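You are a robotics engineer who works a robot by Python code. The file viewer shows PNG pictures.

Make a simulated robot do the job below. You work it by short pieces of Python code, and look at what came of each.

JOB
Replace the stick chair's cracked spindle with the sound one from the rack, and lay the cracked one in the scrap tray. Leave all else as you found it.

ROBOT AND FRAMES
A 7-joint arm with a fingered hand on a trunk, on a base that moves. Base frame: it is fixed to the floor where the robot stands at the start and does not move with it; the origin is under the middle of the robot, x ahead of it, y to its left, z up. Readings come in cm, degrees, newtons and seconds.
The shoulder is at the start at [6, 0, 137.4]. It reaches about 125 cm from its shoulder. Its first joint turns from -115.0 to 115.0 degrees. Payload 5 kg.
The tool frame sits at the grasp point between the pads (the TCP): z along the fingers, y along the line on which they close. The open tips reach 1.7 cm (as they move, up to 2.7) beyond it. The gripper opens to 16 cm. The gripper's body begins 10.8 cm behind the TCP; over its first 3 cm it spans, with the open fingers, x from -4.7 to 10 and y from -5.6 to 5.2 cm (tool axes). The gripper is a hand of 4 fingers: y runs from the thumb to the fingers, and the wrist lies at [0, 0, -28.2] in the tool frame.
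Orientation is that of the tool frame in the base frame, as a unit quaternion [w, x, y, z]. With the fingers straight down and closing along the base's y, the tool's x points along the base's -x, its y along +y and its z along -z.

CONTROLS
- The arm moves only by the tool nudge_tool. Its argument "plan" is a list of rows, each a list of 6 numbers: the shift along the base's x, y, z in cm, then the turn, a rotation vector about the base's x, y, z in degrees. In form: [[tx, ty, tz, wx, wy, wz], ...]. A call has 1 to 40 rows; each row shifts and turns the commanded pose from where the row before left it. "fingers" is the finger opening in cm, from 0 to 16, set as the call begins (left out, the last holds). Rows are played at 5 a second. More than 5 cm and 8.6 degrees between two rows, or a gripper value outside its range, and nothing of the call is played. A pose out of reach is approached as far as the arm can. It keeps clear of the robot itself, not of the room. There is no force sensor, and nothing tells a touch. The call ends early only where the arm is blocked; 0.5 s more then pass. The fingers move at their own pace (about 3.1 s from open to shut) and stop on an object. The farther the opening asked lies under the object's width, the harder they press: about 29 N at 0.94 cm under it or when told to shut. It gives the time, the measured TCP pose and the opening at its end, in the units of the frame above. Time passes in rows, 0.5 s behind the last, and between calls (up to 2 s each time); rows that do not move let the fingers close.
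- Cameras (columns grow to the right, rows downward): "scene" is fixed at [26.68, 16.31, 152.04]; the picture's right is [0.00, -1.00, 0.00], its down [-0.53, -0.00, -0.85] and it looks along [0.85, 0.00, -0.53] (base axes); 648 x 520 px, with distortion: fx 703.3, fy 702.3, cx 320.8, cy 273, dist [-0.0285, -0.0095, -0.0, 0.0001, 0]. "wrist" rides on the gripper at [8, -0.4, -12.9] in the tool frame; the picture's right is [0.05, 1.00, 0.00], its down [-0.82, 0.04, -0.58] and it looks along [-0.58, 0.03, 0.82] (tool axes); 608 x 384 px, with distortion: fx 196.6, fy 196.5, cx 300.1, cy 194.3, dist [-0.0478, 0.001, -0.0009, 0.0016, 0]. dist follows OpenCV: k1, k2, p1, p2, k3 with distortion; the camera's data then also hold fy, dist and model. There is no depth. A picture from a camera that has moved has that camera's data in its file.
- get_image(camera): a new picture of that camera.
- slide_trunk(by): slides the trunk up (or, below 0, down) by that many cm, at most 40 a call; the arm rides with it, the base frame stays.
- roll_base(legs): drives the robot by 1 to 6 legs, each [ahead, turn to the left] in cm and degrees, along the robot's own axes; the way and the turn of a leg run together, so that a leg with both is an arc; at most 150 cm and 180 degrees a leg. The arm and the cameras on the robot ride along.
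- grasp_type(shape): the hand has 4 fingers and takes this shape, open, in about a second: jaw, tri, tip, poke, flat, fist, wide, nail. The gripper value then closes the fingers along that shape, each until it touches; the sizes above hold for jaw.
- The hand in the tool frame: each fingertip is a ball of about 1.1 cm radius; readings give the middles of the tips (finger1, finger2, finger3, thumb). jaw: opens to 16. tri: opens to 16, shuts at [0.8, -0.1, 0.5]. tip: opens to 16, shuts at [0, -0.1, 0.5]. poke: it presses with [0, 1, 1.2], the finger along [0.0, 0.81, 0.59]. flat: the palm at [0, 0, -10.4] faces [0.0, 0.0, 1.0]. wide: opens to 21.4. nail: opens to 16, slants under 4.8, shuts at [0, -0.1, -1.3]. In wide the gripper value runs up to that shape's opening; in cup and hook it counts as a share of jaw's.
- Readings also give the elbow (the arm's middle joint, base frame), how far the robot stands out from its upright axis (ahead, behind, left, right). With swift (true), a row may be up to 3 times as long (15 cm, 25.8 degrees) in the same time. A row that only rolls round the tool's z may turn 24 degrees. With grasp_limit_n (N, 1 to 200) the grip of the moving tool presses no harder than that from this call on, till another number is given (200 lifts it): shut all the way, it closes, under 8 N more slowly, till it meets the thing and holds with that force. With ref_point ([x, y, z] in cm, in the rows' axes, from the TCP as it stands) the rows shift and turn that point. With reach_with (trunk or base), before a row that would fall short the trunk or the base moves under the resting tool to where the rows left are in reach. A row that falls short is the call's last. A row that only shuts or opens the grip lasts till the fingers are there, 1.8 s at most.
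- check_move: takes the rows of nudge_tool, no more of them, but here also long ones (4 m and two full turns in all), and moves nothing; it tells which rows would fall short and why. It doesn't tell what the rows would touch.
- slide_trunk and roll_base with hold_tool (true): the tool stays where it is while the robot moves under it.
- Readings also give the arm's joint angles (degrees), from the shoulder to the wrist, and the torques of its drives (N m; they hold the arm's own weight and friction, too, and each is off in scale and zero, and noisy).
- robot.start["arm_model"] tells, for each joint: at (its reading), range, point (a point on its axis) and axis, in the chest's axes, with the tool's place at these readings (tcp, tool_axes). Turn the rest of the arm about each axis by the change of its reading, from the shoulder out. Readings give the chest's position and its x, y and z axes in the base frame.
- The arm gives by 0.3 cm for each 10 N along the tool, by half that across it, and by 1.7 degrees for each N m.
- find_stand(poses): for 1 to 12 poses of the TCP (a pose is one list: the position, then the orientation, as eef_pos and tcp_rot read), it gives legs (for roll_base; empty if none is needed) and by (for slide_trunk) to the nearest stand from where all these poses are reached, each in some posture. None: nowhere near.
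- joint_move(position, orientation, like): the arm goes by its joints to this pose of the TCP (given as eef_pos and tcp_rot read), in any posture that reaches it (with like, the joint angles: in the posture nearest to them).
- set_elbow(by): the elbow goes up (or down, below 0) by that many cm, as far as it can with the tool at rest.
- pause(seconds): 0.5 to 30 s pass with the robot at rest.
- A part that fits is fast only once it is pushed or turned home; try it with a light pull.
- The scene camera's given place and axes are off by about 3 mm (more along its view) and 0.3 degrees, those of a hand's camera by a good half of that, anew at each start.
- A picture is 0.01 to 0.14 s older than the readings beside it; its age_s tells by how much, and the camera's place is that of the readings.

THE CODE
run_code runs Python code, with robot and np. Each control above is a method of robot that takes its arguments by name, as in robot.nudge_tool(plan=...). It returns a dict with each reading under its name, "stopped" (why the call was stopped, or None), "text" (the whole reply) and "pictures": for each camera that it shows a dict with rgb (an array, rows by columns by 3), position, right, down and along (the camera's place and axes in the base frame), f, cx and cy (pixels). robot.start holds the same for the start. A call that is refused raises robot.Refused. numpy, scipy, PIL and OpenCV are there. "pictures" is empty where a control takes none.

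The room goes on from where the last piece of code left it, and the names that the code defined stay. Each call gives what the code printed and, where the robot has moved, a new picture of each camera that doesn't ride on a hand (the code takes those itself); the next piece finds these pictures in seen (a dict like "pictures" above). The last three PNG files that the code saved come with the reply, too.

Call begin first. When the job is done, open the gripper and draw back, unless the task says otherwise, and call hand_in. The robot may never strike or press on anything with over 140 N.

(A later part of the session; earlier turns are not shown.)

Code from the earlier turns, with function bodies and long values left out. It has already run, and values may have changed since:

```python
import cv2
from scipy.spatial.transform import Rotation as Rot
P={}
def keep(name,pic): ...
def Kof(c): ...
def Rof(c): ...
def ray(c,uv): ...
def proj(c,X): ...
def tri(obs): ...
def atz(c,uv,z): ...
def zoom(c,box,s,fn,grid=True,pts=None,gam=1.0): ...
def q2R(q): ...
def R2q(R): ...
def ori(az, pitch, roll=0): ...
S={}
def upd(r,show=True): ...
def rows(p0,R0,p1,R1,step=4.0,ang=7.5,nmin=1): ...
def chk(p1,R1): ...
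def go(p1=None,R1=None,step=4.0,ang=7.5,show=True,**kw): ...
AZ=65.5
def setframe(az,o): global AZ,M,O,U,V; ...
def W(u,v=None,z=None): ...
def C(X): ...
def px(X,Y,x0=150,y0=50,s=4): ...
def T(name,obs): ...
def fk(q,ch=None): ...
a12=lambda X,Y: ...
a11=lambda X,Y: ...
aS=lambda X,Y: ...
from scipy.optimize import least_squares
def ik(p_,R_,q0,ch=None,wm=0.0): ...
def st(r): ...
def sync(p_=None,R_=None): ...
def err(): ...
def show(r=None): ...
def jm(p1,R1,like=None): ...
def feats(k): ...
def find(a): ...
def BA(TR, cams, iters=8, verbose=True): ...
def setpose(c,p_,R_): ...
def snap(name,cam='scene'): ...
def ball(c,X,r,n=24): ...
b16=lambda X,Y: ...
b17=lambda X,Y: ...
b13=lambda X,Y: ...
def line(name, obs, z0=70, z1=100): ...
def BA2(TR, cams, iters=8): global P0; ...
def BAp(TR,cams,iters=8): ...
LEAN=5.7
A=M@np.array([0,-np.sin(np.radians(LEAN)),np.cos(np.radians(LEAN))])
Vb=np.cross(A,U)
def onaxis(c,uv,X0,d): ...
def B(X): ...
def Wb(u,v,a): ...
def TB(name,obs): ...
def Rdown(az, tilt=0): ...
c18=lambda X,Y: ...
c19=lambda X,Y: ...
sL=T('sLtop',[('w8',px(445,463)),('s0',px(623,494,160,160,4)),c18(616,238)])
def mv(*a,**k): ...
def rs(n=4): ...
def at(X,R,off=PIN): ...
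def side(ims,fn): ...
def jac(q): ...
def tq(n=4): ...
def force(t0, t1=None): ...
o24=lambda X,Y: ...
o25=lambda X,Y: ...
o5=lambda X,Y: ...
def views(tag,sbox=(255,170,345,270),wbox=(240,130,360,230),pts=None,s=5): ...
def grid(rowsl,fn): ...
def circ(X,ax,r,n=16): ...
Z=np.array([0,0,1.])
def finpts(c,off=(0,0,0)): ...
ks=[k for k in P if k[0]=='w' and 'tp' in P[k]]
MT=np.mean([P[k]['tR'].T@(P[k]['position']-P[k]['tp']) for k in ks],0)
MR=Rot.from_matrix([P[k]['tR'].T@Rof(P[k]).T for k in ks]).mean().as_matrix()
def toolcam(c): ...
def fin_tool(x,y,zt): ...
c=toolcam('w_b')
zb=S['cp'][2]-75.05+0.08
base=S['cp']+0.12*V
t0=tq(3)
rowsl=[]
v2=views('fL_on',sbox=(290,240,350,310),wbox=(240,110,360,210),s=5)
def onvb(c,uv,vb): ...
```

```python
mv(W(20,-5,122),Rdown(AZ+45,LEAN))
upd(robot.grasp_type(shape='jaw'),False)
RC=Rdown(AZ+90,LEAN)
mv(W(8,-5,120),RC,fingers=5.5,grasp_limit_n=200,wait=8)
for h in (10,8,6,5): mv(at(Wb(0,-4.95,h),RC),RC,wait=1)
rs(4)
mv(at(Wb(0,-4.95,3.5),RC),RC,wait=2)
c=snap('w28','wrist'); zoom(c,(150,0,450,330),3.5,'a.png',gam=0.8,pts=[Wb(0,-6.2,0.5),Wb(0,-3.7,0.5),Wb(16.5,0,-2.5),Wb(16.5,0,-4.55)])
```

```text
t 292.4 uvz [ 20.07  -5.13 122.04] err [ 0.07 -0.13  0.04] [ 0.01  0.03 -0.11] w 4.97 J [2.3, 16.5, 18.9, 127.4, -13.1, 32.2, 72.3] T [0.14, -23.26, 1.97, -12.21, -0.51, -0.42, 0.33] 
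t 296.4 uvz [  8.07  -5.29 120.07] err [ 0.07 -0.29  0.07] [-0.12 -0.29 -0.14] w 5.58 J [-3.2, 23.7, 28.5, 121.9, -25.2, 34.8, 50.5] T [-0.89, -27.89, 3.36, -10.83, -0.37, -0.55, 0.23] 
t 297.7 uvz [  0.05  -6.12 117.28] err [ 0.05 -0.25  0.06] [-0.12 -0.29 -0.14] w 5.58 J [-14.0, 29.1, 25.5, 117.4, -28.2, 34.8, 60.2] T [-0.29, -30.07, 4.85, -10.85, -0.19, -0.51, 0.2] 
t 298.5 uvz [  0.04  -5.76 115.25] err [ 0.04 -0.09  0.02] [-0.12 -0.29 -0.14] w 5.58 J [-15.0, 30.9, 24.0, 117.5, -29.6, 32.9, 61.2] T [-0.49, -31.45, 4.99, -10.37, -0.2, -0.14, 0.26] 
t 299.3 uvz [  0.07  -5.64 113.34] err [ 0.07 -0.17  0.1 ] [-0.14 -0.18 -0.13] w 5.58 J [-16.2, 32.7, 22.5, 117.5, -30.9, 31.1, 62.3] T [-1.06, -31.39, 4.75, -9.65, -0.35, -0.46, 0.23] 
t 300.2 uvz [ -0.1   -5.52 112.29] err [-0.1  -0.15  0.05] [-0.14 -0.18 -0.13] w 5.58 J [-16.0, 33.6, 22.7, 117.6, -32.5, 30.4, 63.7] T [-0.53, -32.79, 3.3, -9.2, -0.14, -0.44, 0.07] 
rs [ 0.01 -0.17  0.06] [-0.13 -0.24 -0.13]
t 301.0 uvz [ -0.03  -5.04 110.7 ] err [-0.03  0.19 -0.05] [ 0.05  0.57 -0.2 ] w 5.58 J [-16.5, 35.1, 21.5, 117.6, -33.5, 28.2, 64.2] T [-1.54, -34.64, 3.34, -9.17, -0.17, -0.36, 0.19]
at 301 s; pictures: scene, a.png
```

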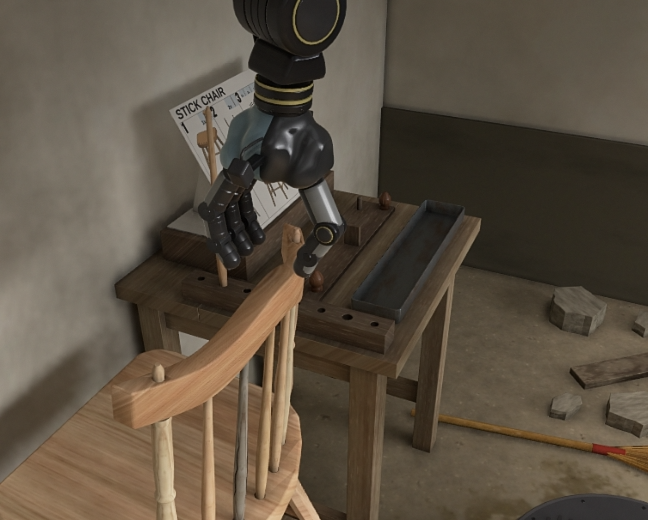

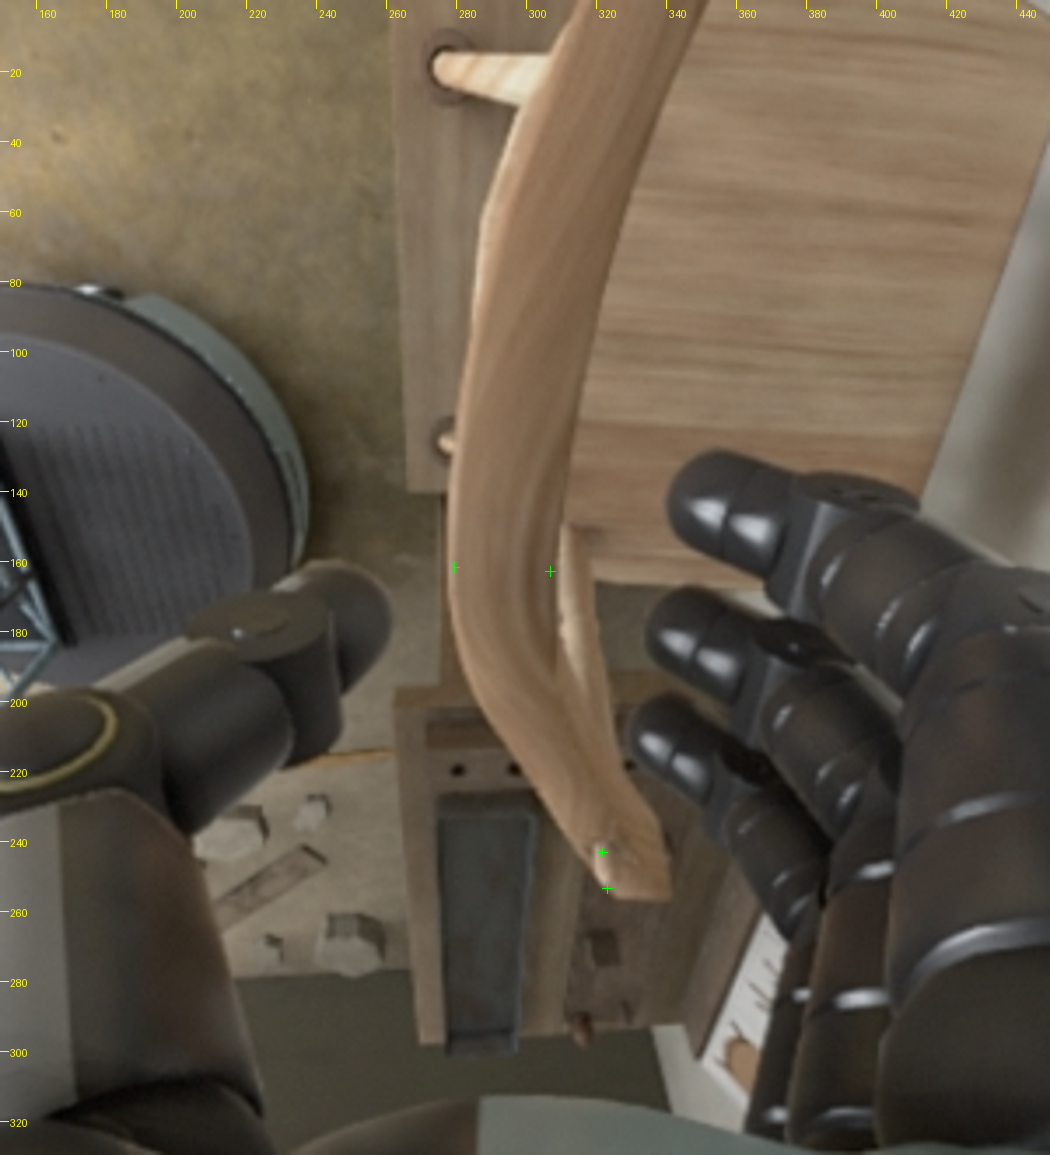

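```python
mv(at(Wb(0,-5.1,0),RC),RC,step=1.2,wait=1)
mv(at(Wb(0,-5.1,-3.0),RC),RC,step=1.2,wait=2)
c=snap('w29','wrist'); tc=toolcam(c)
zoom(tc,(200,60,400,300),4.5,'a.png',gam=0.8,pts=[[0,-1.5,-3],[0,1.3,-3],[0,-.1,-3]])
snap('s_rail0')
```

```text
t 302.3 uvz [ -0.21  -5.09 107.25] err [-0.21 -0.06 -0.  ] [ 0.05  0.57 -0.2 ] w 5.58 J [-19.3, 38.2, 18.3, 117.4, -35.6, 24.8, 66.6] T [-0.31, -34.78, 2.77, -9.78, -0.22, -0.5, 0.31] 
t 303.4 uvz [ -0.05  -4.67 104.32] err [-0.05  0.06  0.05] [ 0.05  0.57 -0.2 ] w 5.58 J [-21.2, 41.2, 15.7, 116.7, -36.9, 22.2, 67.8] T [-1.1, -35.44, 3.14, -7.89, -0.42, -0.57, 0.16]
at 303 s; pictures: scene, a.png
```

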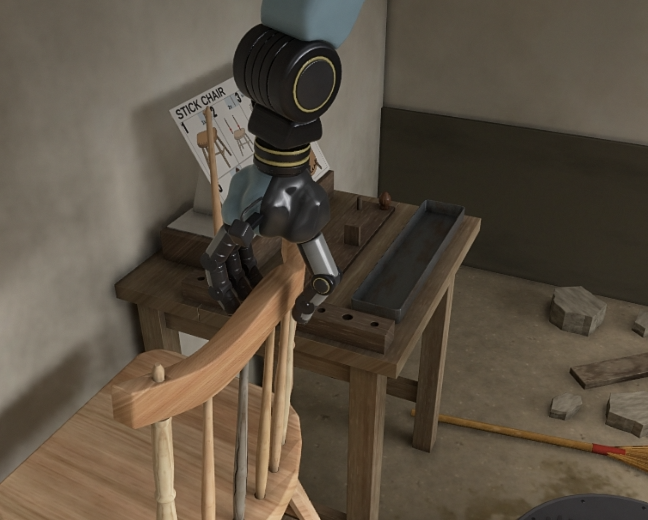

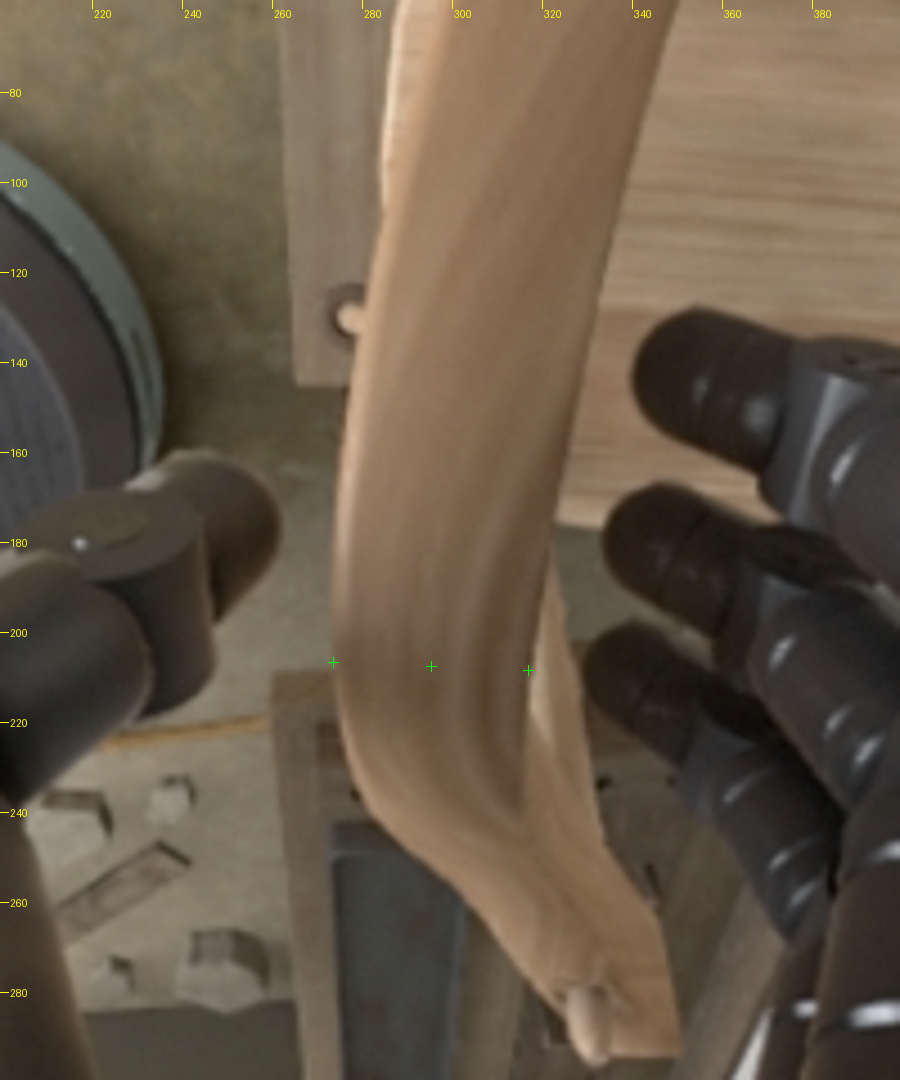

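```python
t0=tq(4)
mv(fingers=0,grasp_limit_n=200,wait=12); print(S['r']['fingertips'],force(t0,tq(3)))
gC=S['cp'].copy(); gCR=S['cR'].copy(); gC_meas=(S['p'].copy(),S['R'].copy())
SB=(100,200,340,440)
def rv(tag,s=3): return [zoom(snap('s_'+tag),SB,s,None,gam=0.8),zoom(snap('w_'+tag,'wrist'),(230,60,390,300),s,None,gam=0.8)]
rowsl=[rv('rail1')]
for d in (0.3,0.7):
    mv(gC+d*A,step=0.15,wait=1); print(force(t0,tq(3)))
rowsl.append(rv('rail2'))
grid(rowsl,'a.png')
```

```text
t 308.5 uvz [ -0.06  -4.62 104.32] err [-0.06  0.11  0.05] [ 0.32  0.39 -0.1 ] w 2.62 J [-21.4, 41.1, 15.5, 116.8, -37.1, 22.0, 68.0] T [-0.53, -36.3, 3.68, -8.28, -0.13, -0.15, 0.28] 
[[2.99, 2.31, 0.55], [-0.06, 2.2, 0.67], [-2.97, 2.29, 0.66], [-0.05, -2.45, 0.29]] [-0.  -1.5 -0.1]
t 310.3 uvz [ -0.06  -4.71 104.45] err [-0.06  0.05 -0.11] [ 0.1   0.34 -0.1 ] w 2.6 J [-21.2, 41.0, 15.7, 116.8, -36.9, 22.3, 67.7] T [-1.12, -37.24, 4.11, -8.46, -0.3, -0.37, 0.42] 
[-0.  -2.2  2.7]
t 312.2 uvz [ -0.06  -4.72 104.8 ] err [-0.06  0.08 -0.16] [ 0.07  0.45 -0.1 ] w 2.64 J [-20.9, 40.6, 16.1, 116.9, -36.6, 22.5, 67.4] T [-0.88, -36.36, 5.89, -7.2, -0.06, -0.19, 0.11] 
[-0.3 -2.   3.6]
at 313 s; pictures: scene, a.png
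```

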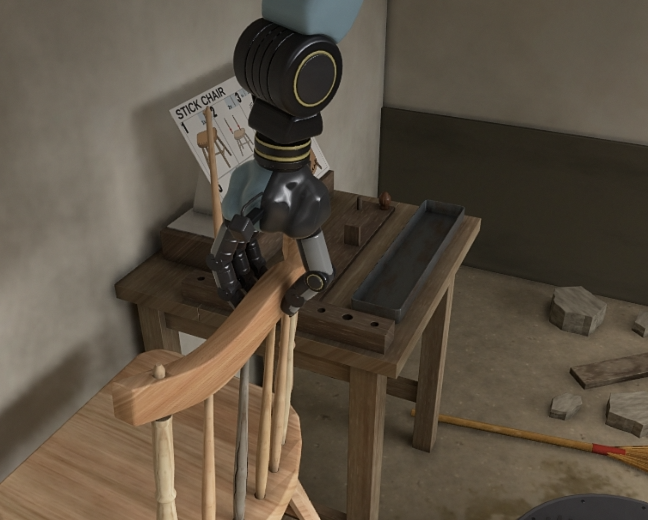

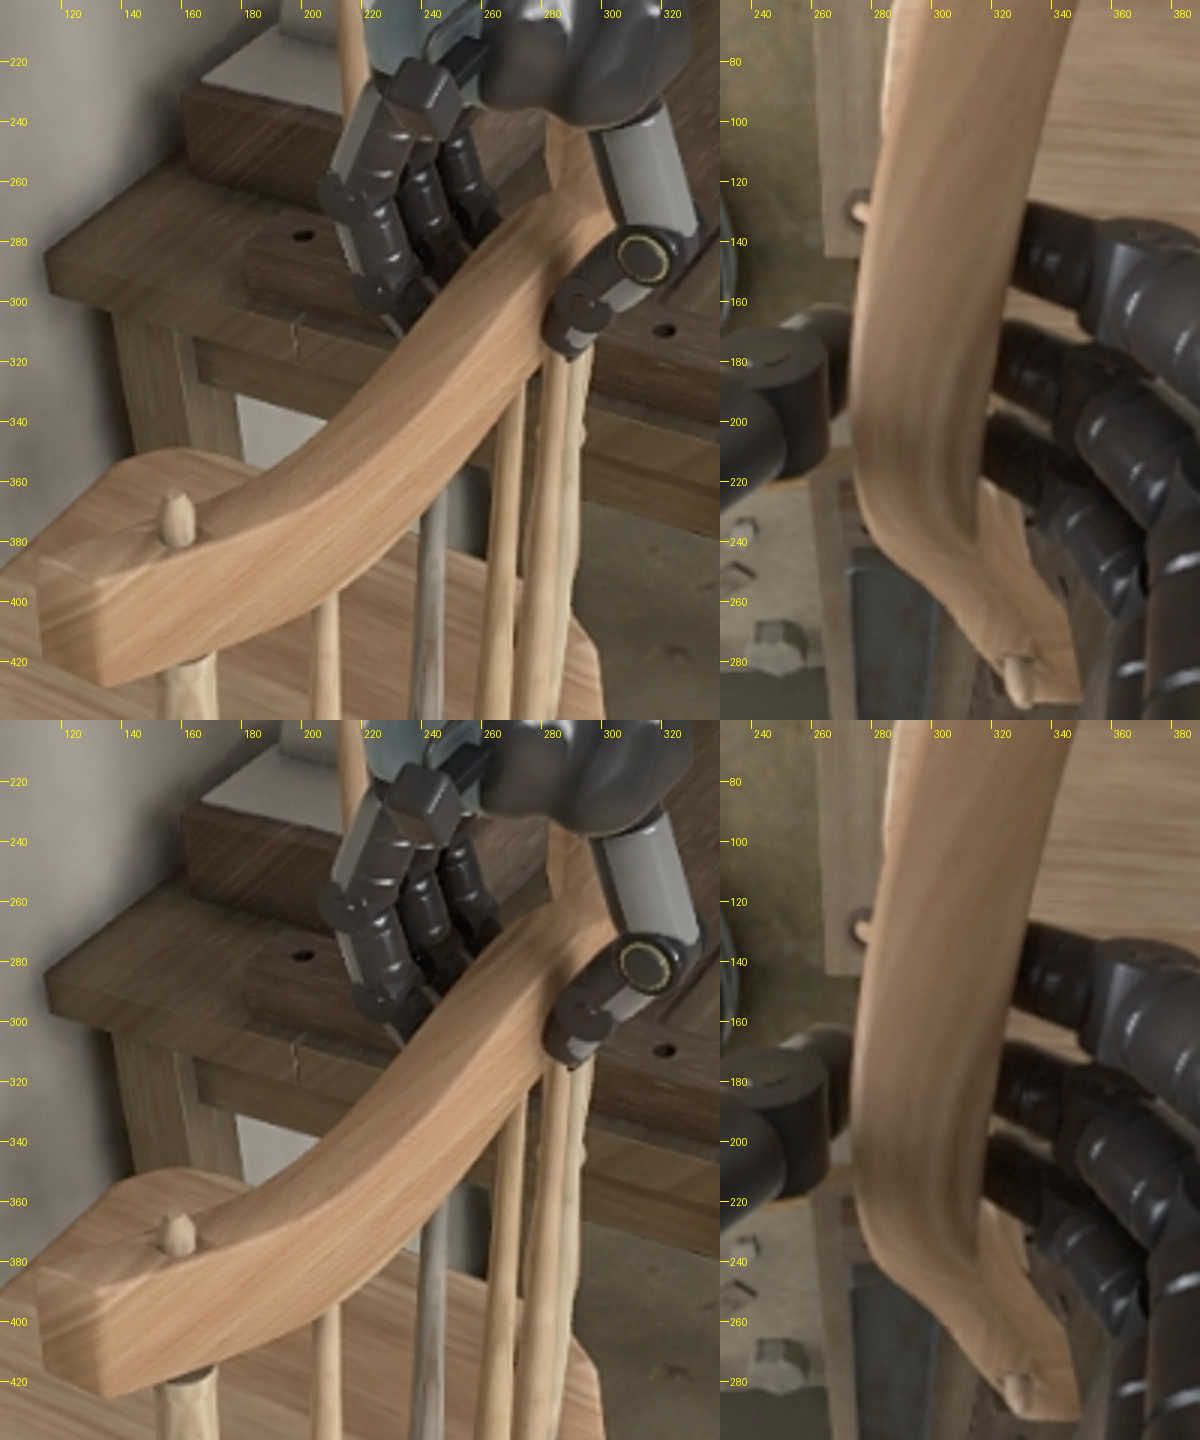

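```python
SB=(100,160,340,440)
rowsl=[]
for d in (1.5,2.5,3.5,5.0):
    mv(gC+d*A,step=0.25,wait=1); f=force(t0,tq(2)); print(d,f)
    if d in(2.5,5.0) or np.abs(f).max()>12: rowsl.append(rv('rail_%g'%d,2.6))
    if np.abs(f).max()>12: break
grid(rowsl,'a.png')
```

```text
t 314.3 uvz [ -0.17  -4.89 105.76] err [-0.17 -0.01  0.  ] [ 0.07  0.45 -0.1 ] w 2.65 J [-20.4, 39.8, 16.8, 116.9, -35.9, 23.5, 66.8] T [0.14, -35.93, 4.89, -9.5, -0.07, -0.24, 0.16] 
1.5 [-0.6 -1.3  3. ]
t 316.0 uvz [ -0.02  -4.94 106.76] err [-0.02  0.03  0.01] [-0.04  0.43 -0.1 ] w 2.65 J [-19.7, 38.8, 17.6, 117.2, -35.2, 24.3, 66.1] T [-0.7, -36.2, 4.2, -9.46, -0.25, -0.47, 0.37] 
2.5 [-0.4 -0.8  2.3]
t 317.9 uvz [ -0.08  -5.11 107.93] err [-0.08 -0.04  0.18] [-0.04  0.41  0.15] w 2.65 J [-18.5, 37.9, 19.2, 117.4, -35.5, 25.5, 66.3] T [-1.46, -36.54, 3.7, -9.1, -0.21, -0.48, 0.32] 
3.5 [-0.4 -0.2  1.6]
t 320.3 uvz [ -0.29  -5.22 109.28] err [-0.29  0.    0.04] [-0.01  0.31 -0.11] w 2.65 J [-17.8, 36.5, 20.2, 117.6, -34.4, 26.7, 65.4] T [-0.4, -35.83, 4.46, -8.63, -0.32, -0.58, 0.29] 
5.0 [-0.1  0.2  0.6]
at 321 s; pictures: scene, a.png
```

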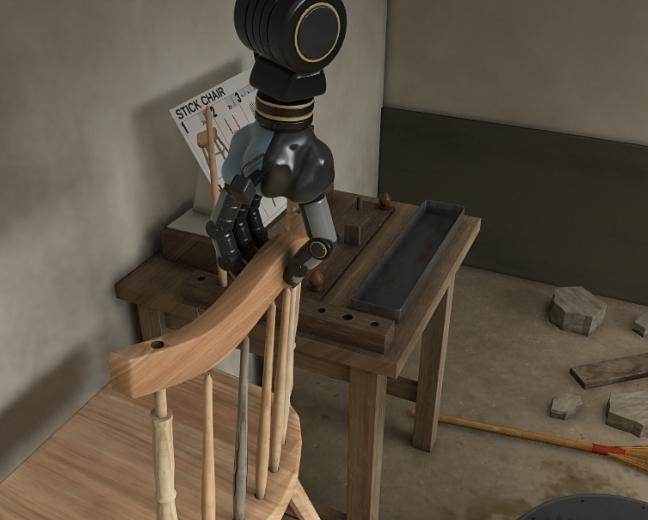

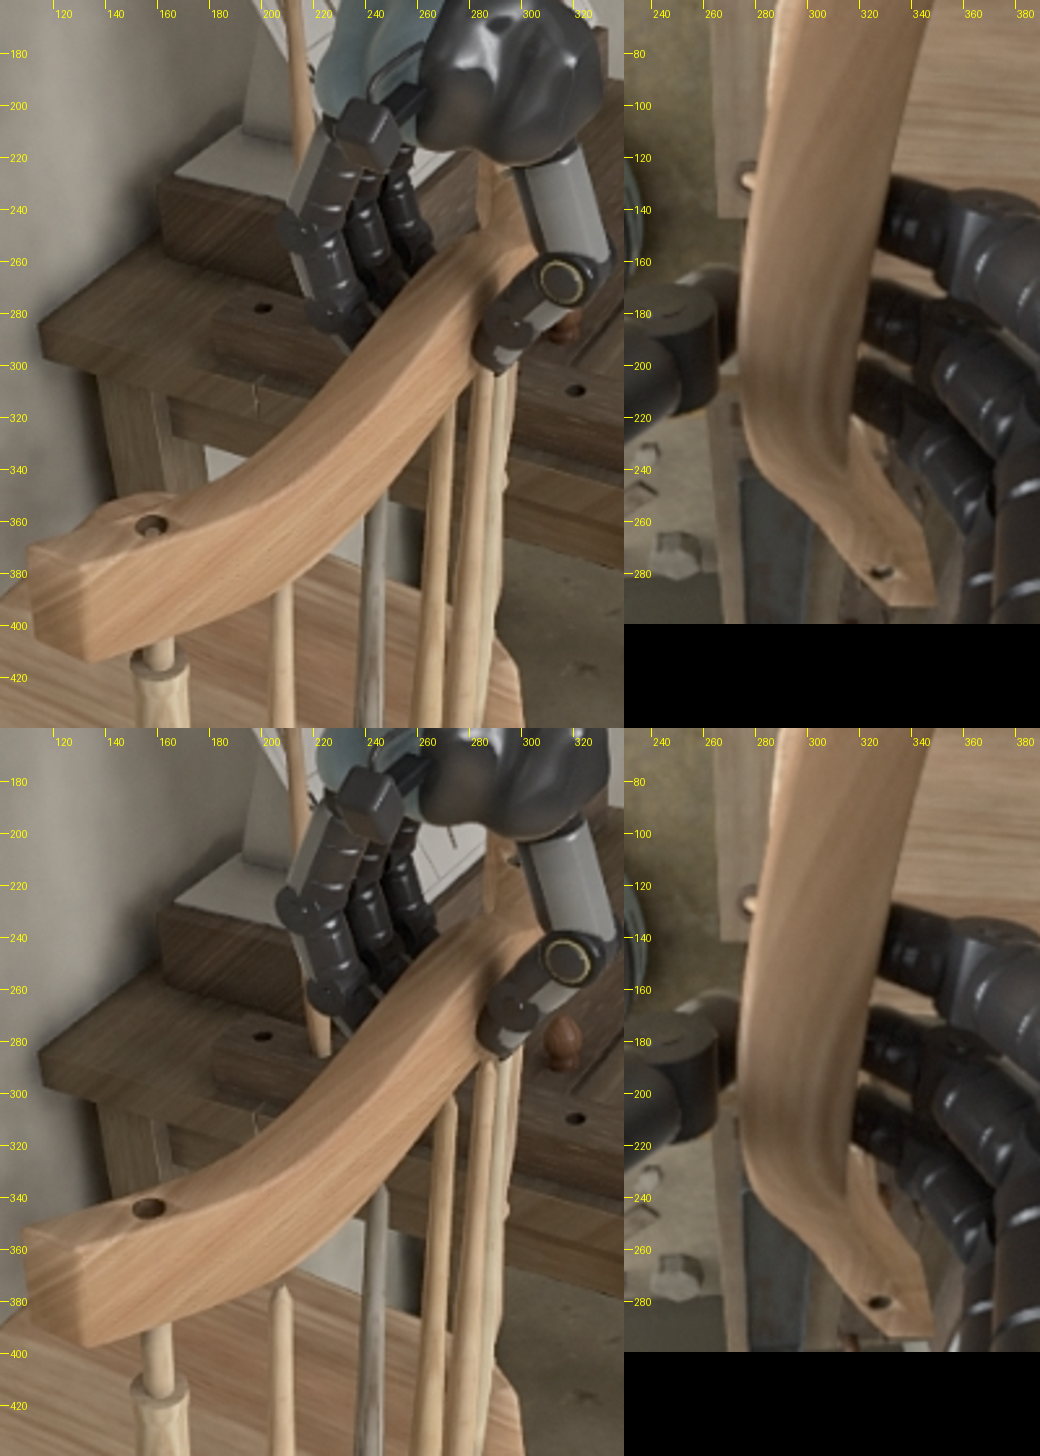

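```python
SB=(100,130,340,440)
rowsl=[]
for d in (6.5,8.0,10.0):
    mv(gC+d*A,step=0.3,wait=2); f=force(t0,tq(2)); print(d,f)
    im=rv('rail_%g'%d,2.4)
    if d>7: rowsl.append(im)
    if np.abs(f).max()>12: break
grid(rowsl,'a.png')
```

```text
t 322.6 uvz [ -0.02  -5.24 110.66] err [-0.02  0.13 -0.07] [-0.04  0.42  0.04] w 2.65 J [-16.9, 35.1, 21.3, 117.6, -33.1, 28.2, 64.2] T [-0.91, -34.88, 5.02, -11.07, -0.36, -0.48, 0.37] 
6.5 [-0.5  0.4  0.5]
t 324.7 uvz [ -0.08  -5.5  112.23] err [-0.08  0.02  0.  ] [-0.04  0.43 -0.1 ] w 2.65 J [-16.2, 33.6, 22.3, 117.8, -31.9, 29.5, 63.2] T [0.76, -34.41, 3.93, -11.9, -0.37, -0.4, 0.13] 
8.0 [-0.7  0.1  1.7]
t 327.2 uvz [ -0.01  -5.75 114.23] err [-0.01 -0.03  0.01] [-0.04  0.43 -0.1 ] w 2.65 J [-15.2, 31.7, 23.6, 118.0, -30.3, 31.2, 61.8] T [0.3, -32.44, 5.1, -11.34, -0.44, -0.26, 0.18] 
10.0 [-0.3  0.6  2. ]
at 328 s; pictures: scene, a.png
```

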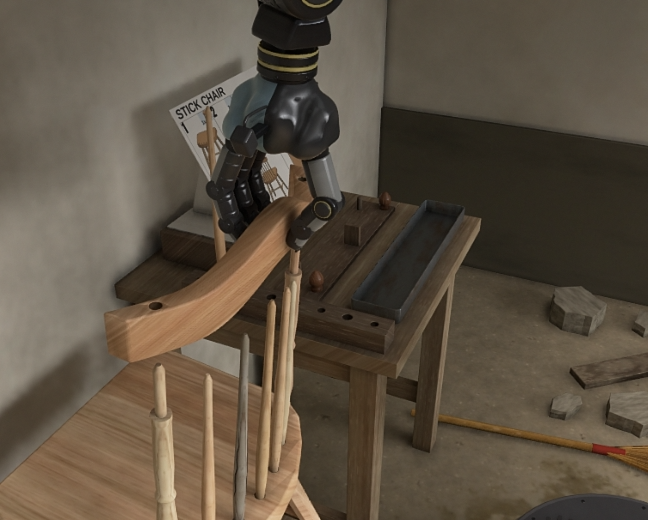

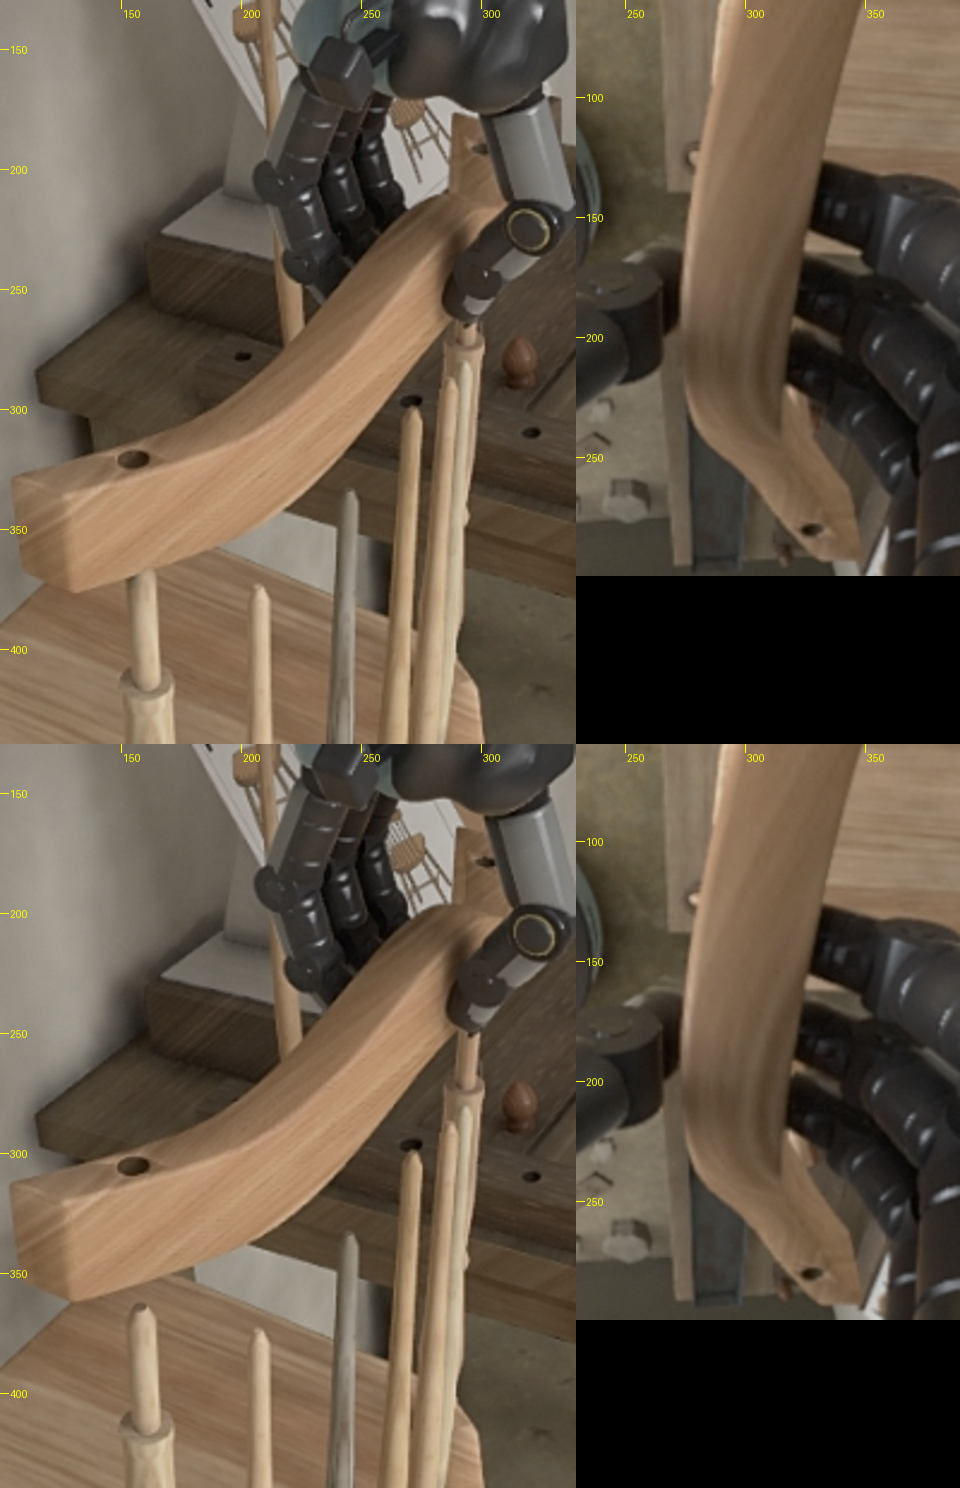

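```python
RF={'hL':(-16.5,0,-4.6),'hR':(16.5,0,-4.6),'Ltb':(-19.9,0.9,-4.35),'Ltf':(-19.85,3.6,-4.45),'Lbb':(-19.93,1.1,-9.65),'Rtf':(19.86,3.55,-4.36),'Rtb':(19.87,0.95,-4.3)}
def railpts(d): return [Wb(u,v,a+d) for u,v,a in RF.values()]
def crop(k,X,hw,hh,s,pts=None,gam=0.8,cam=None):
    c=P[k] if cam is None else cam; uv=proj(c,X)[0].round().astype(int); box=(uv[0]-hw,uv[1]-hh,uv[0]+hw,uv[1]+hh); print(k,box,s)
    return zoom(c,box,s,None,gam=gam,pts=pts)
rowsl=[]
for k,d in(('rail1',0),('rail_10',10)):
    tp=[gCR.T@(X-gC) for X in railpts(0)]
    rowsl.append([crop('s_'+k,Wb(-18,1.5,-6.5+d),36,36,9,railpts(d)),crop('s_'+k,Wb(18,1.5,-4.5+d),20,36,9,railpts(d)),crop('w_'+k,tp[1],30,36,9,tp,cam=toolcam('w_'+k))])
grid(rowsl,'a.png')
```

```text
s_rail1 (np.int64(103), np.int64(359), np.int64(175), np.int64(431)) 9
s_rail1 (np.int64(271), np.int64(197), np.int64(311), np.int64(269)) 9
w_rail1 (np.int64(299), np.int64(243), np.int64(359), np.int64(315)) 9
s_rail_10 (np.int64(97), np.int64(287), np.int64(169), np.int64(359)) 9
s_rail_10 (np.int64(276), np.int64(135), np.int64(316), np.int64(207)) 9
w_rail_10 (np.int64(299), np.int64(243), np.int64(359), np.int64(315)) 9
at 328 s; pictures: a.png
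```

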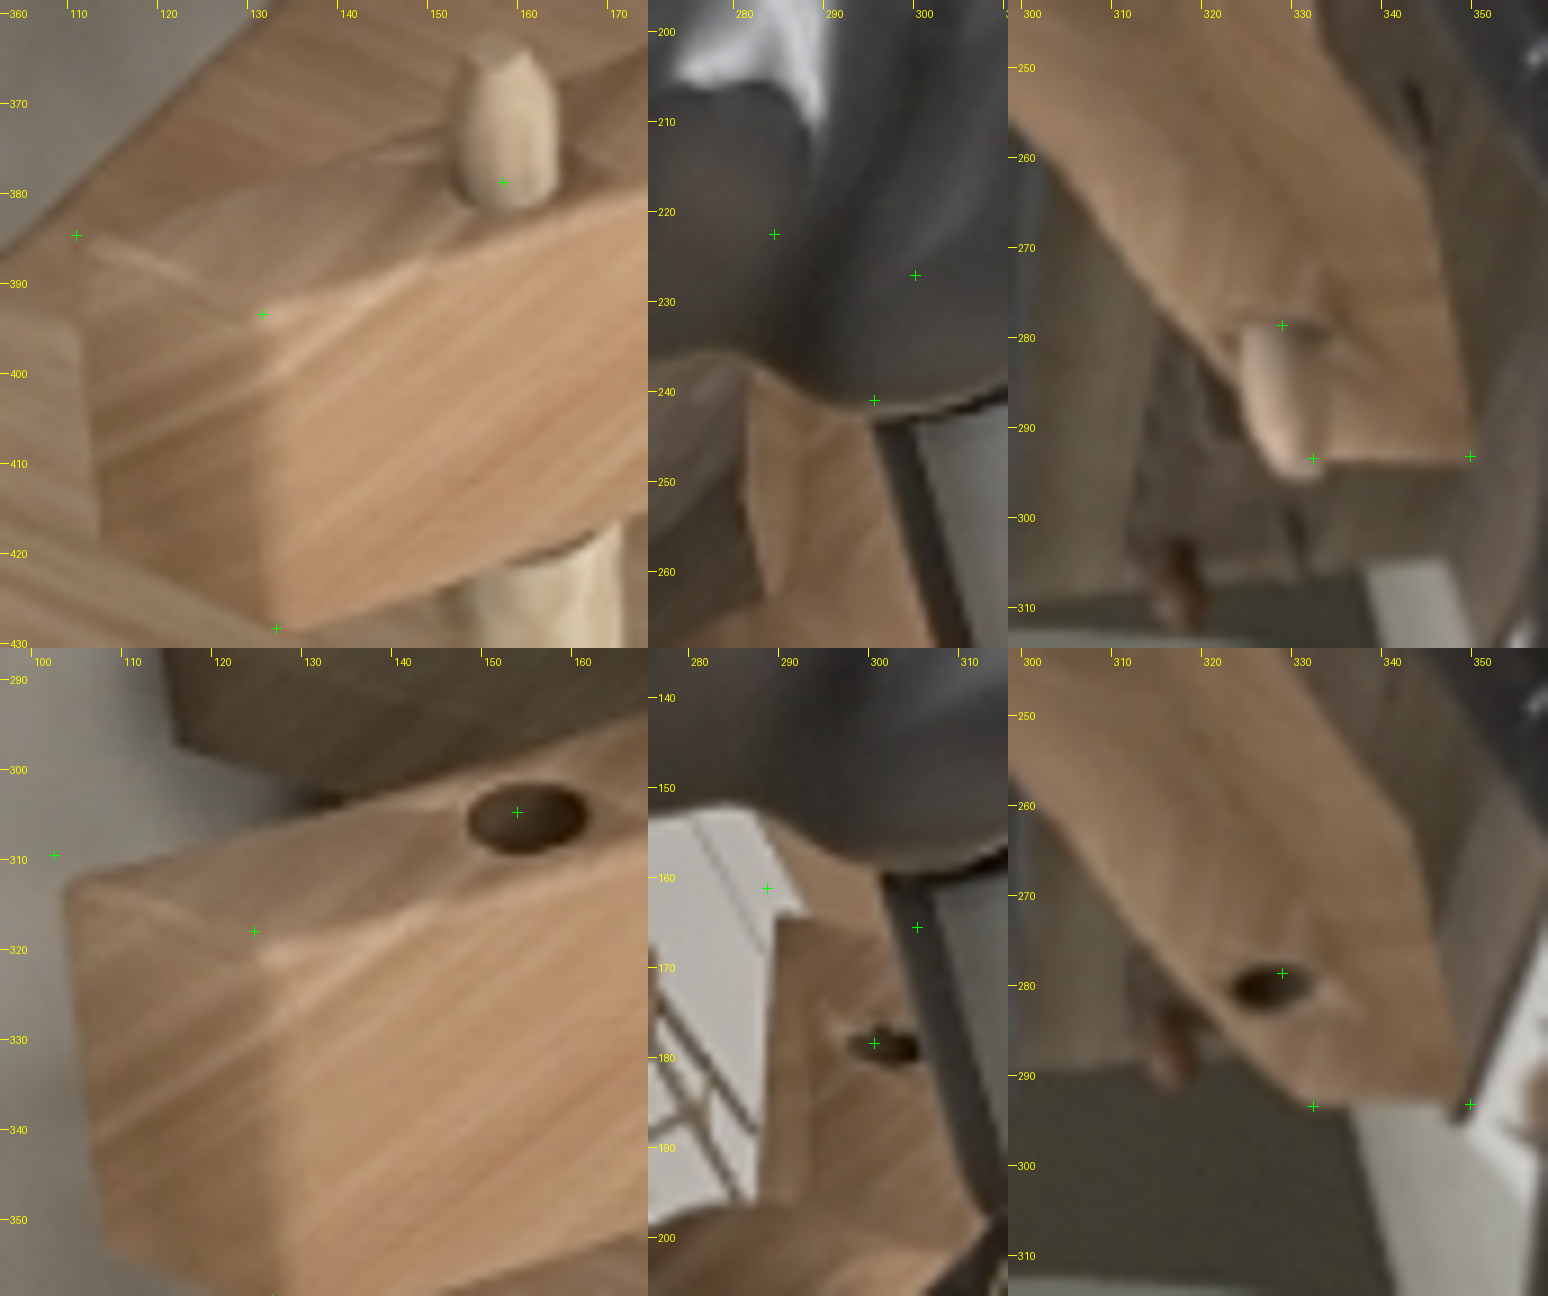

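```python
from scipy.ndimage import map_coordinates, gaussian_filter
def vbc(u): return -5.05+5.05*(u/16.5)**2
def atop(u): return np.interp(np.abs(u),[0,2,4,6,8,10,12,14,16.5,18,19.9],[0.5,0.32,-0.2,-0.98,-1.95,-2.95,-3.8,-4.35,-4.62,-4.58,-4.35])
us=np.linspace(-19.9,19.9,41)
edges=[Wb(u,vbc(u)+s*1.38,atop(u)-h) for u in us for s in(-1,1) for h in (0,5.3)]
side([zoom('w12',(120,90,440,210),4.5,None,pts=edges)],'a.png')
grid([[zoom('s_nofin',(100,210,320,440),4,None,pts=edges),zoom('w28',(250,0,370,270),4,None,pts=edges)]],'b.png')
```

```text
at 328 s; pictures: a.png, b.png
```

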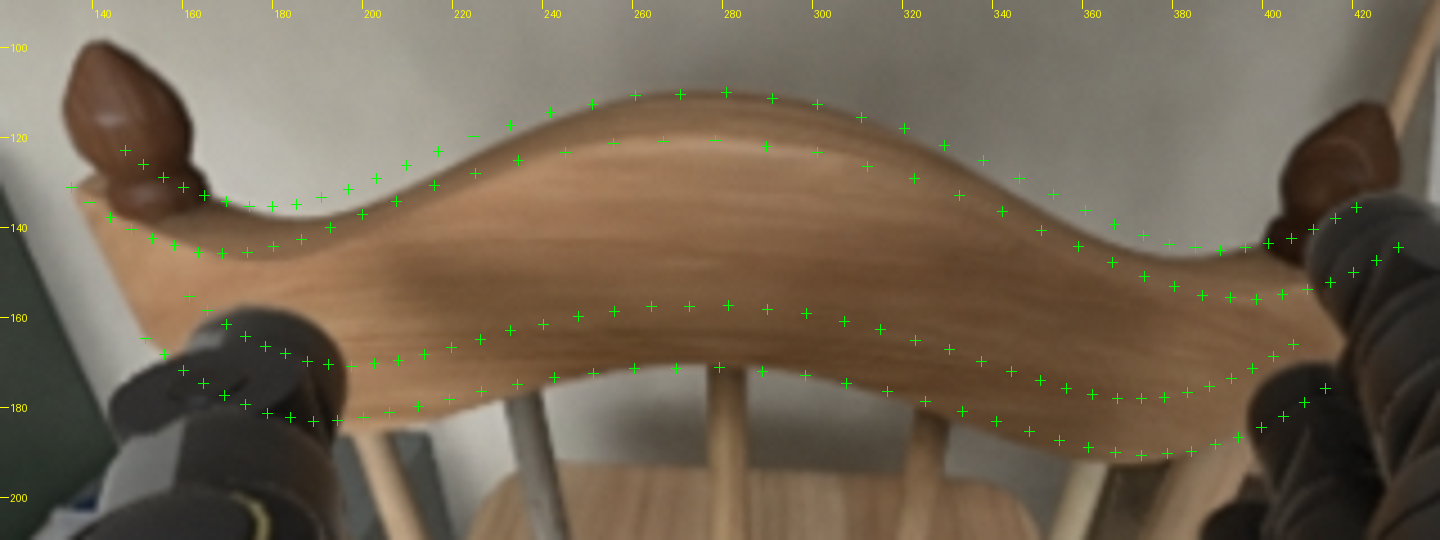

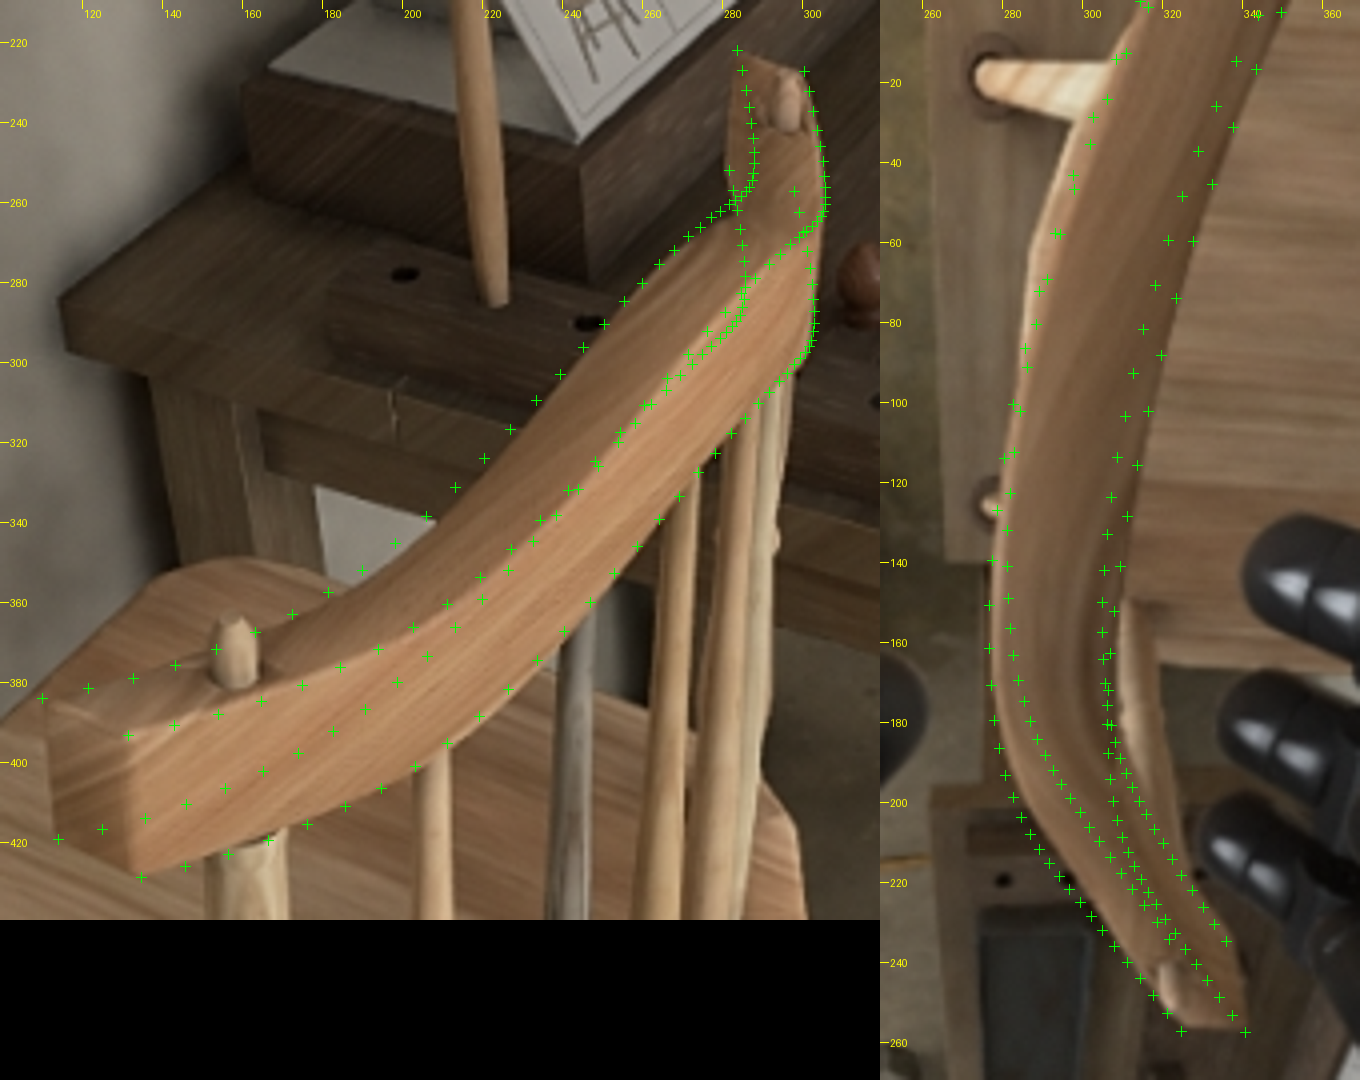

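```python
from scipy.interpolate import CubicSpline
KN=np.array([0,3,6,9,12,15,17.5,20.])
RM=np.r_[-5.05,5.05,0.,1.38,5.3,19.9,atop(KN)]
def rail_edges(m,n=61):
    u=np.linspace(-m[5],m[5],n); s=u/16.5
    vb=m[0]+m[1]*s**2+m[2]*s**4; top=CubicSpline(KN,m[6:],bc_type=((1,0),'natural'))(np.abs(u))
    E=[np.c_[u,vb+sg*m[3],top-h] for sg,h in((-1,0),(1,0),(1,m[4]),(-1,m[4]))]
    return E
def rail_samples(m):
    E=rail_edges(m); pts=[];tan=[]
    for e in E:
        pts.append(e[1:-1]);tan.append(e[2:]-e[:-2])
    for j in(0,-1):
        for i in range(4):
            a,b=E[i][j],E[(i+1)%4][j]; t=np.linspace(.2,.8,4 if i%2==0 else 7)[:,None]
            pts.append(a+(b-a)*t);tan.append(np.tile(b-a,(len(t),1)))
    tan=np.vstack(tan); return np.vstack(pts),tan/np.linalg.norm(tan,axis=1)[:,None],E
def find_edges(c,Tf,m,rng=3.0,thr=4.0):
    pts,tan,E=rail_samples(m); H,Wd=c['rgb'].shape[:2]
    def pj(X):
        X=Tf(X); Y=(X-c['position'])@Rof(c).T; uv=proj(c,X); uv[(Y[:,2]<2)|(np.hypot(Y[:,0],Y[:,1])>1.9*Y[:,2])]=np.nan; return uv
    EE=[pj(e) for e in E]; msk=np.zeros((H*4,Wd*4),np.uint8)
    def fill(q):
        q=np.array(q)
        if np.isfinite(q).all(): cv2.fillConvexPoly(msk,cv2.convexHull(np.round((q+.5)*4-.5).astype(np.int32)),1)
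    for j in range(len(EE[0])-1): fill([e[j] for e in EE]+[e[j+1] for e in EE])
    uv=pj(pts); t2=pj(pts+0.05*tan)-uv; nrm=np.c_[-t2[:,1],t2[:,0]]/np.linalg.norm(t2,axis=1)[:,None]
    img=c['rgb'].astype(float); out=[]
    ss=np.arange(-rng-1.5,rng+1.51,0.25)
    for i in range(len(pts)):
        if not np.isfinite(nrm[i]).all() or not(6<uv[i,0]<Wd-7 and 6<uv[i,1]<H-7): continue
        ins=[msk[tuple(np.round(((uv[i]+s*nrm[i])[::-1]+.5)*4-.5).astype(int))] for s in(-0.9,0.9)]
        if ins[0]==ins[1]: continue
        n=nrm[i]*(1 if ins[0] else -1); tt=np.array([n[1],-n[0]])
        prof=np.mean([[map_coordinates(img[...,ch],(uv[i][None]+ss[:,None]*n+k*tt)[:,::-1].T,order=1) for ch in range(3)] for k in(-1,0,1)],0).T
        inn=prof[:4].mean(0)
        if not(inn[0]>85 and inn[0]-inn[2]>35): continue
        g=np.linalg.norm(gaussian_filter(prof,(2,0),order=(1,0)),axis=1)*4
        g[:6]=0;g[-6:]=0; j=g.argmax()
        if g[j]<thr*2 or j<=6 or j>=len(g)-7: continue
        d=ss[j]+0.25*0.5*(g[j-1]-g[j+1])/(g[j-1]-2*g[j]+g[j+1])
        out.append((i,uv[i]+d*n,n,min(1,g[j]/25)))
    return out
def edge_res(c,Tf,m,ed):
    pts=rail_samples(m)[0][[e[0] for e in ed]]; uv=proj(c,Tf(pts))
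    return np.sum((uv-np.array([e[1] for e in ed]))*np.array([e[2] for e in ed]),1)*np.array([e[3] for e in ed])
BM=np.array([U,Vb,A]).T; B0=W(0,0,107.25)
T0=lambda X:B0+X@BM.T
vs=['s_nofin','w11','w12','w13','w14','w15','w16','w17','w28','w29']
xx=np.r_[RM,np.zeros(6),np.zeros(3*len(vs))]
def TT(x,i):
    d=x[len(RM):len(RM)+6]; R=Rot.from_rotvec(np.radians(d[3:])).as_matrix(); o=x[len(RM)+6+3*i:len(RM)+9+3*i]
    return lambda X:B0+((X-[0,0,-5])@R.T+[0,0,-5]+d[:3]+o)@BM.T
for it in range(4):
    ED=[find_edges(P[k],TT(xx,i),xx[:len(RM)],rng=3.5 if it<2 else 2) for i,k in enumerate(vs)]
    def f(x):
        sg=np.repeat([0.05 if k[0]=='s' or int(k[1:])<18 else 0.15 for k in vs],3)
        return np.r_[np.concatenate([edge_res(P[k],TT(x,i),x[:len(RM)],ED[i]) for i,k in enumerate(vs)])/0.3,(x[:len(RM)]-RM)/1.0,x[len(RM):len(RM)+6]/np.array([.5,.001,.001,1,1,1]),x[len(RM)+6:]/sg]
    s=least_squares(f,xx,loss='soft_l1'); xx=s.x
    print([len(e) for e in ED],np.median(np.abs(s.fun))*0.3)
print(xx[:len(RM)],xx[len(RM):len(RM)+6]); print(xx[len(RM)+6:].reshape(-1,3))
RM1=xx[:len(RM)].copy(); D0=xx[len(RM):len(RM)+6].copy()
```

```text
[123, 101, 81, 84, 105, 74, 91, 92, 78, 55] 0.22208015635154765
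[124, 118, 101, 97, 126, 76, 90, 91, 84, 75] 0.19923514459256045
[125, 110, 94, 93, 134, 79, 81, 82, 82, 76] 0.17436089321994375
[125, 111, 93, 93, 132, 76, 81, 83, 82, 75] 0.1777185527339179
[-5.03  4.91  0.04  1.41  5.23 19.88  0.7   0.15 -1.27 -2.92 -4.1  -4.39 -4.41 -4.37] [ 0.    0.   -0.    1.57 -0.05  0.  ]
[[-0.02  0.1  -0.15]
 [-0.02 -0.1   0.05]
 [ 0.04 -0.04  0.  ]
 [-0.02 -0.01 -0.03]
 [ 0.08  0.15 -0.02]
 [ 0.01  0.02  0.02]
 [-0.02 -0.03 -0.02]
 [ 0.02 -0.04  0.06]
 [-0.4   0.22  0.17]
 [-0.39  0.22  0.02]]
at 328 s; pictures: none, as the robot has not moved
```

```python
HOLE=np.array([[-16.5,0,-9.62],[16.5,0,-9.62],[-16.5,0,-4.4],[16.5,0,-4.4]])
def TP(x,R0,p0):
    R=R0@Rot.from_rotvec(np.radians(x[3:6])).as_matrix()
    return lambda X:p0+R0@(x[:3]+[0,-5,-3])+(np.array(X)-[0,-5,-3])@R.T
def fit_rail(cams_,R0,p0,x0=None,pri=(.4,.4,.4,3,2,2),rng=3.5,nit=4):
    x=np.zeros(6) if x0 is None else np.array(x0,float); xs=x.copy()
    for it in range(nit):
        ED=[find_edges(c,TP(x,R0,p0),RM1,rng=rng if it<2 else 2) for c in cams_]
        f=lambda x:np.r_[np.concatenate([edge_res(c,TP(x,R0,p0),RM1,e) for c,e in zip(cams_,ED)])/0.3,(x-xs)/np.array(pri)]
        s=least_squares(f,x,loss='soft_l1'); x=s.x
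    sd=np.sqrt(np.diag(np.linalg.inv(s.jac.T@s.jac)))
    return x,sd,[len(e) for e in ED],round(np.median(np.abs(s.fun))*0.3,2)
# tool-frame nominal pose of the rail model
RT0=gCR.T@BM; PT0=gCR.T@(B0-gC)
for k,d in(('rail0',0),('rail1',0),('rail2',0.7),('rail_2.5',2.5),('rail_5',5),('rail_6.5',6.5),('rail_8',8),('rail_10',10)):
    x,sd,n,r=fit_rail([P['s_'+k]],BM,B0+d*A); print(k,'scene',x,n,r,'mouths',(B(TP(x,BM,B0+d*A)(HOLE[0]))-HOLE[0]-[0,0,d]),B(TP(x,BM,B0+d*A)(HOLE[1]))-HOLE[1]-[0,0,d])
    if k!='rail0':
        x,sd2,n,r=fit_rail([toolcam('w_'+k)],RT0,PT0); print('      wrist',x,n,r)
print(sd,sd2)
```

```text
rail0 scene [ 0.    0.05 -0.3   1.88 -0.08  0.03] [89] 0.13 mouths [ 0.01  0.26 -0.16] [ 0.01  0.28 -0.11]
rail1 scene [ 0.01  0.02 -0.29  1.66 -0.11  0.04] [72] 0.12 mouths [ 0.01  0.2  -0.18] [ 0.01  0.22 -0.11]
      wrist [-0.26 -0.04 -0.05  1.17 -0.46  0.05] [68] 0.11
rail2 scene [ 0.05  0.01 -0.49  1.05  0.1   0.02] [72] 0.12 mouths [ 0.04  0.12 -0.36] [ 0.04  0.14 -0.42]
      wrist [-0.22 -0.04 -0.08  0.67 -0.4   0.07] [67] 0.09
rail_2.5 scene [-0.04 -0.01 -0.34  0.83 -0.33  0.1 ] [68] 0.14 mouths [-0.01  0.06 -0.36] [-0.01  0.12 -0.17]
      wrist [-0.18 -0.05 -0.1   0.23 -0.37  0.13] [70] 0.11
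rail_5 scene [-0.1  -0.12 -0.28  0.9  -0.63 -0.16] [66] 0.12 mouths [-0.01  0.03 -0.38] [-0.01 -0.07 -0.02]
      wrist [-0.32 -0.06 -0.03  0.26 -1.   -0.2 ] [70] 0.16
rail_6.5 scene [ 0.17  0.23 -0.66 -0.   -0.05 -0.39] [72] 0.15 mouths [ 0.21  0.35 -0.67] [ 0.21  0.12 -0.64]
      wrist [-0.38 -0.08  0.04 -0.34 -0.75 -0.32] [65] 0.14
rail_8 scene [-0.21 -0.18 -0.08  0.84 -0.58 -0.14] [74] 0.12 mouths [-0.13 -0.04 -0.18] [-0.13 -0.13  0.16]
      wrist [-0.27 -0.08 -0.05 -0.07 -0.62 -0.19] [69] 0.11
rail_10 scene [ 0.04 -0.07 -0.42  0.25 -0.13 -0.26] [77] 0.11 mouths [ 0.07  0.03 -0.44] [ 0.07 -0.12 -0.36]
      wrist [-0.24 -0.08 -0.07 -0.12 -0.6  -0.18] [71] 0.11
[0.06 0.04 0.07 0.14 0.08 0.06] [0.04 0.01 0.03 0.13 0.08 0.06]
at 328 s; pictures: none, as the robot has not moved
```

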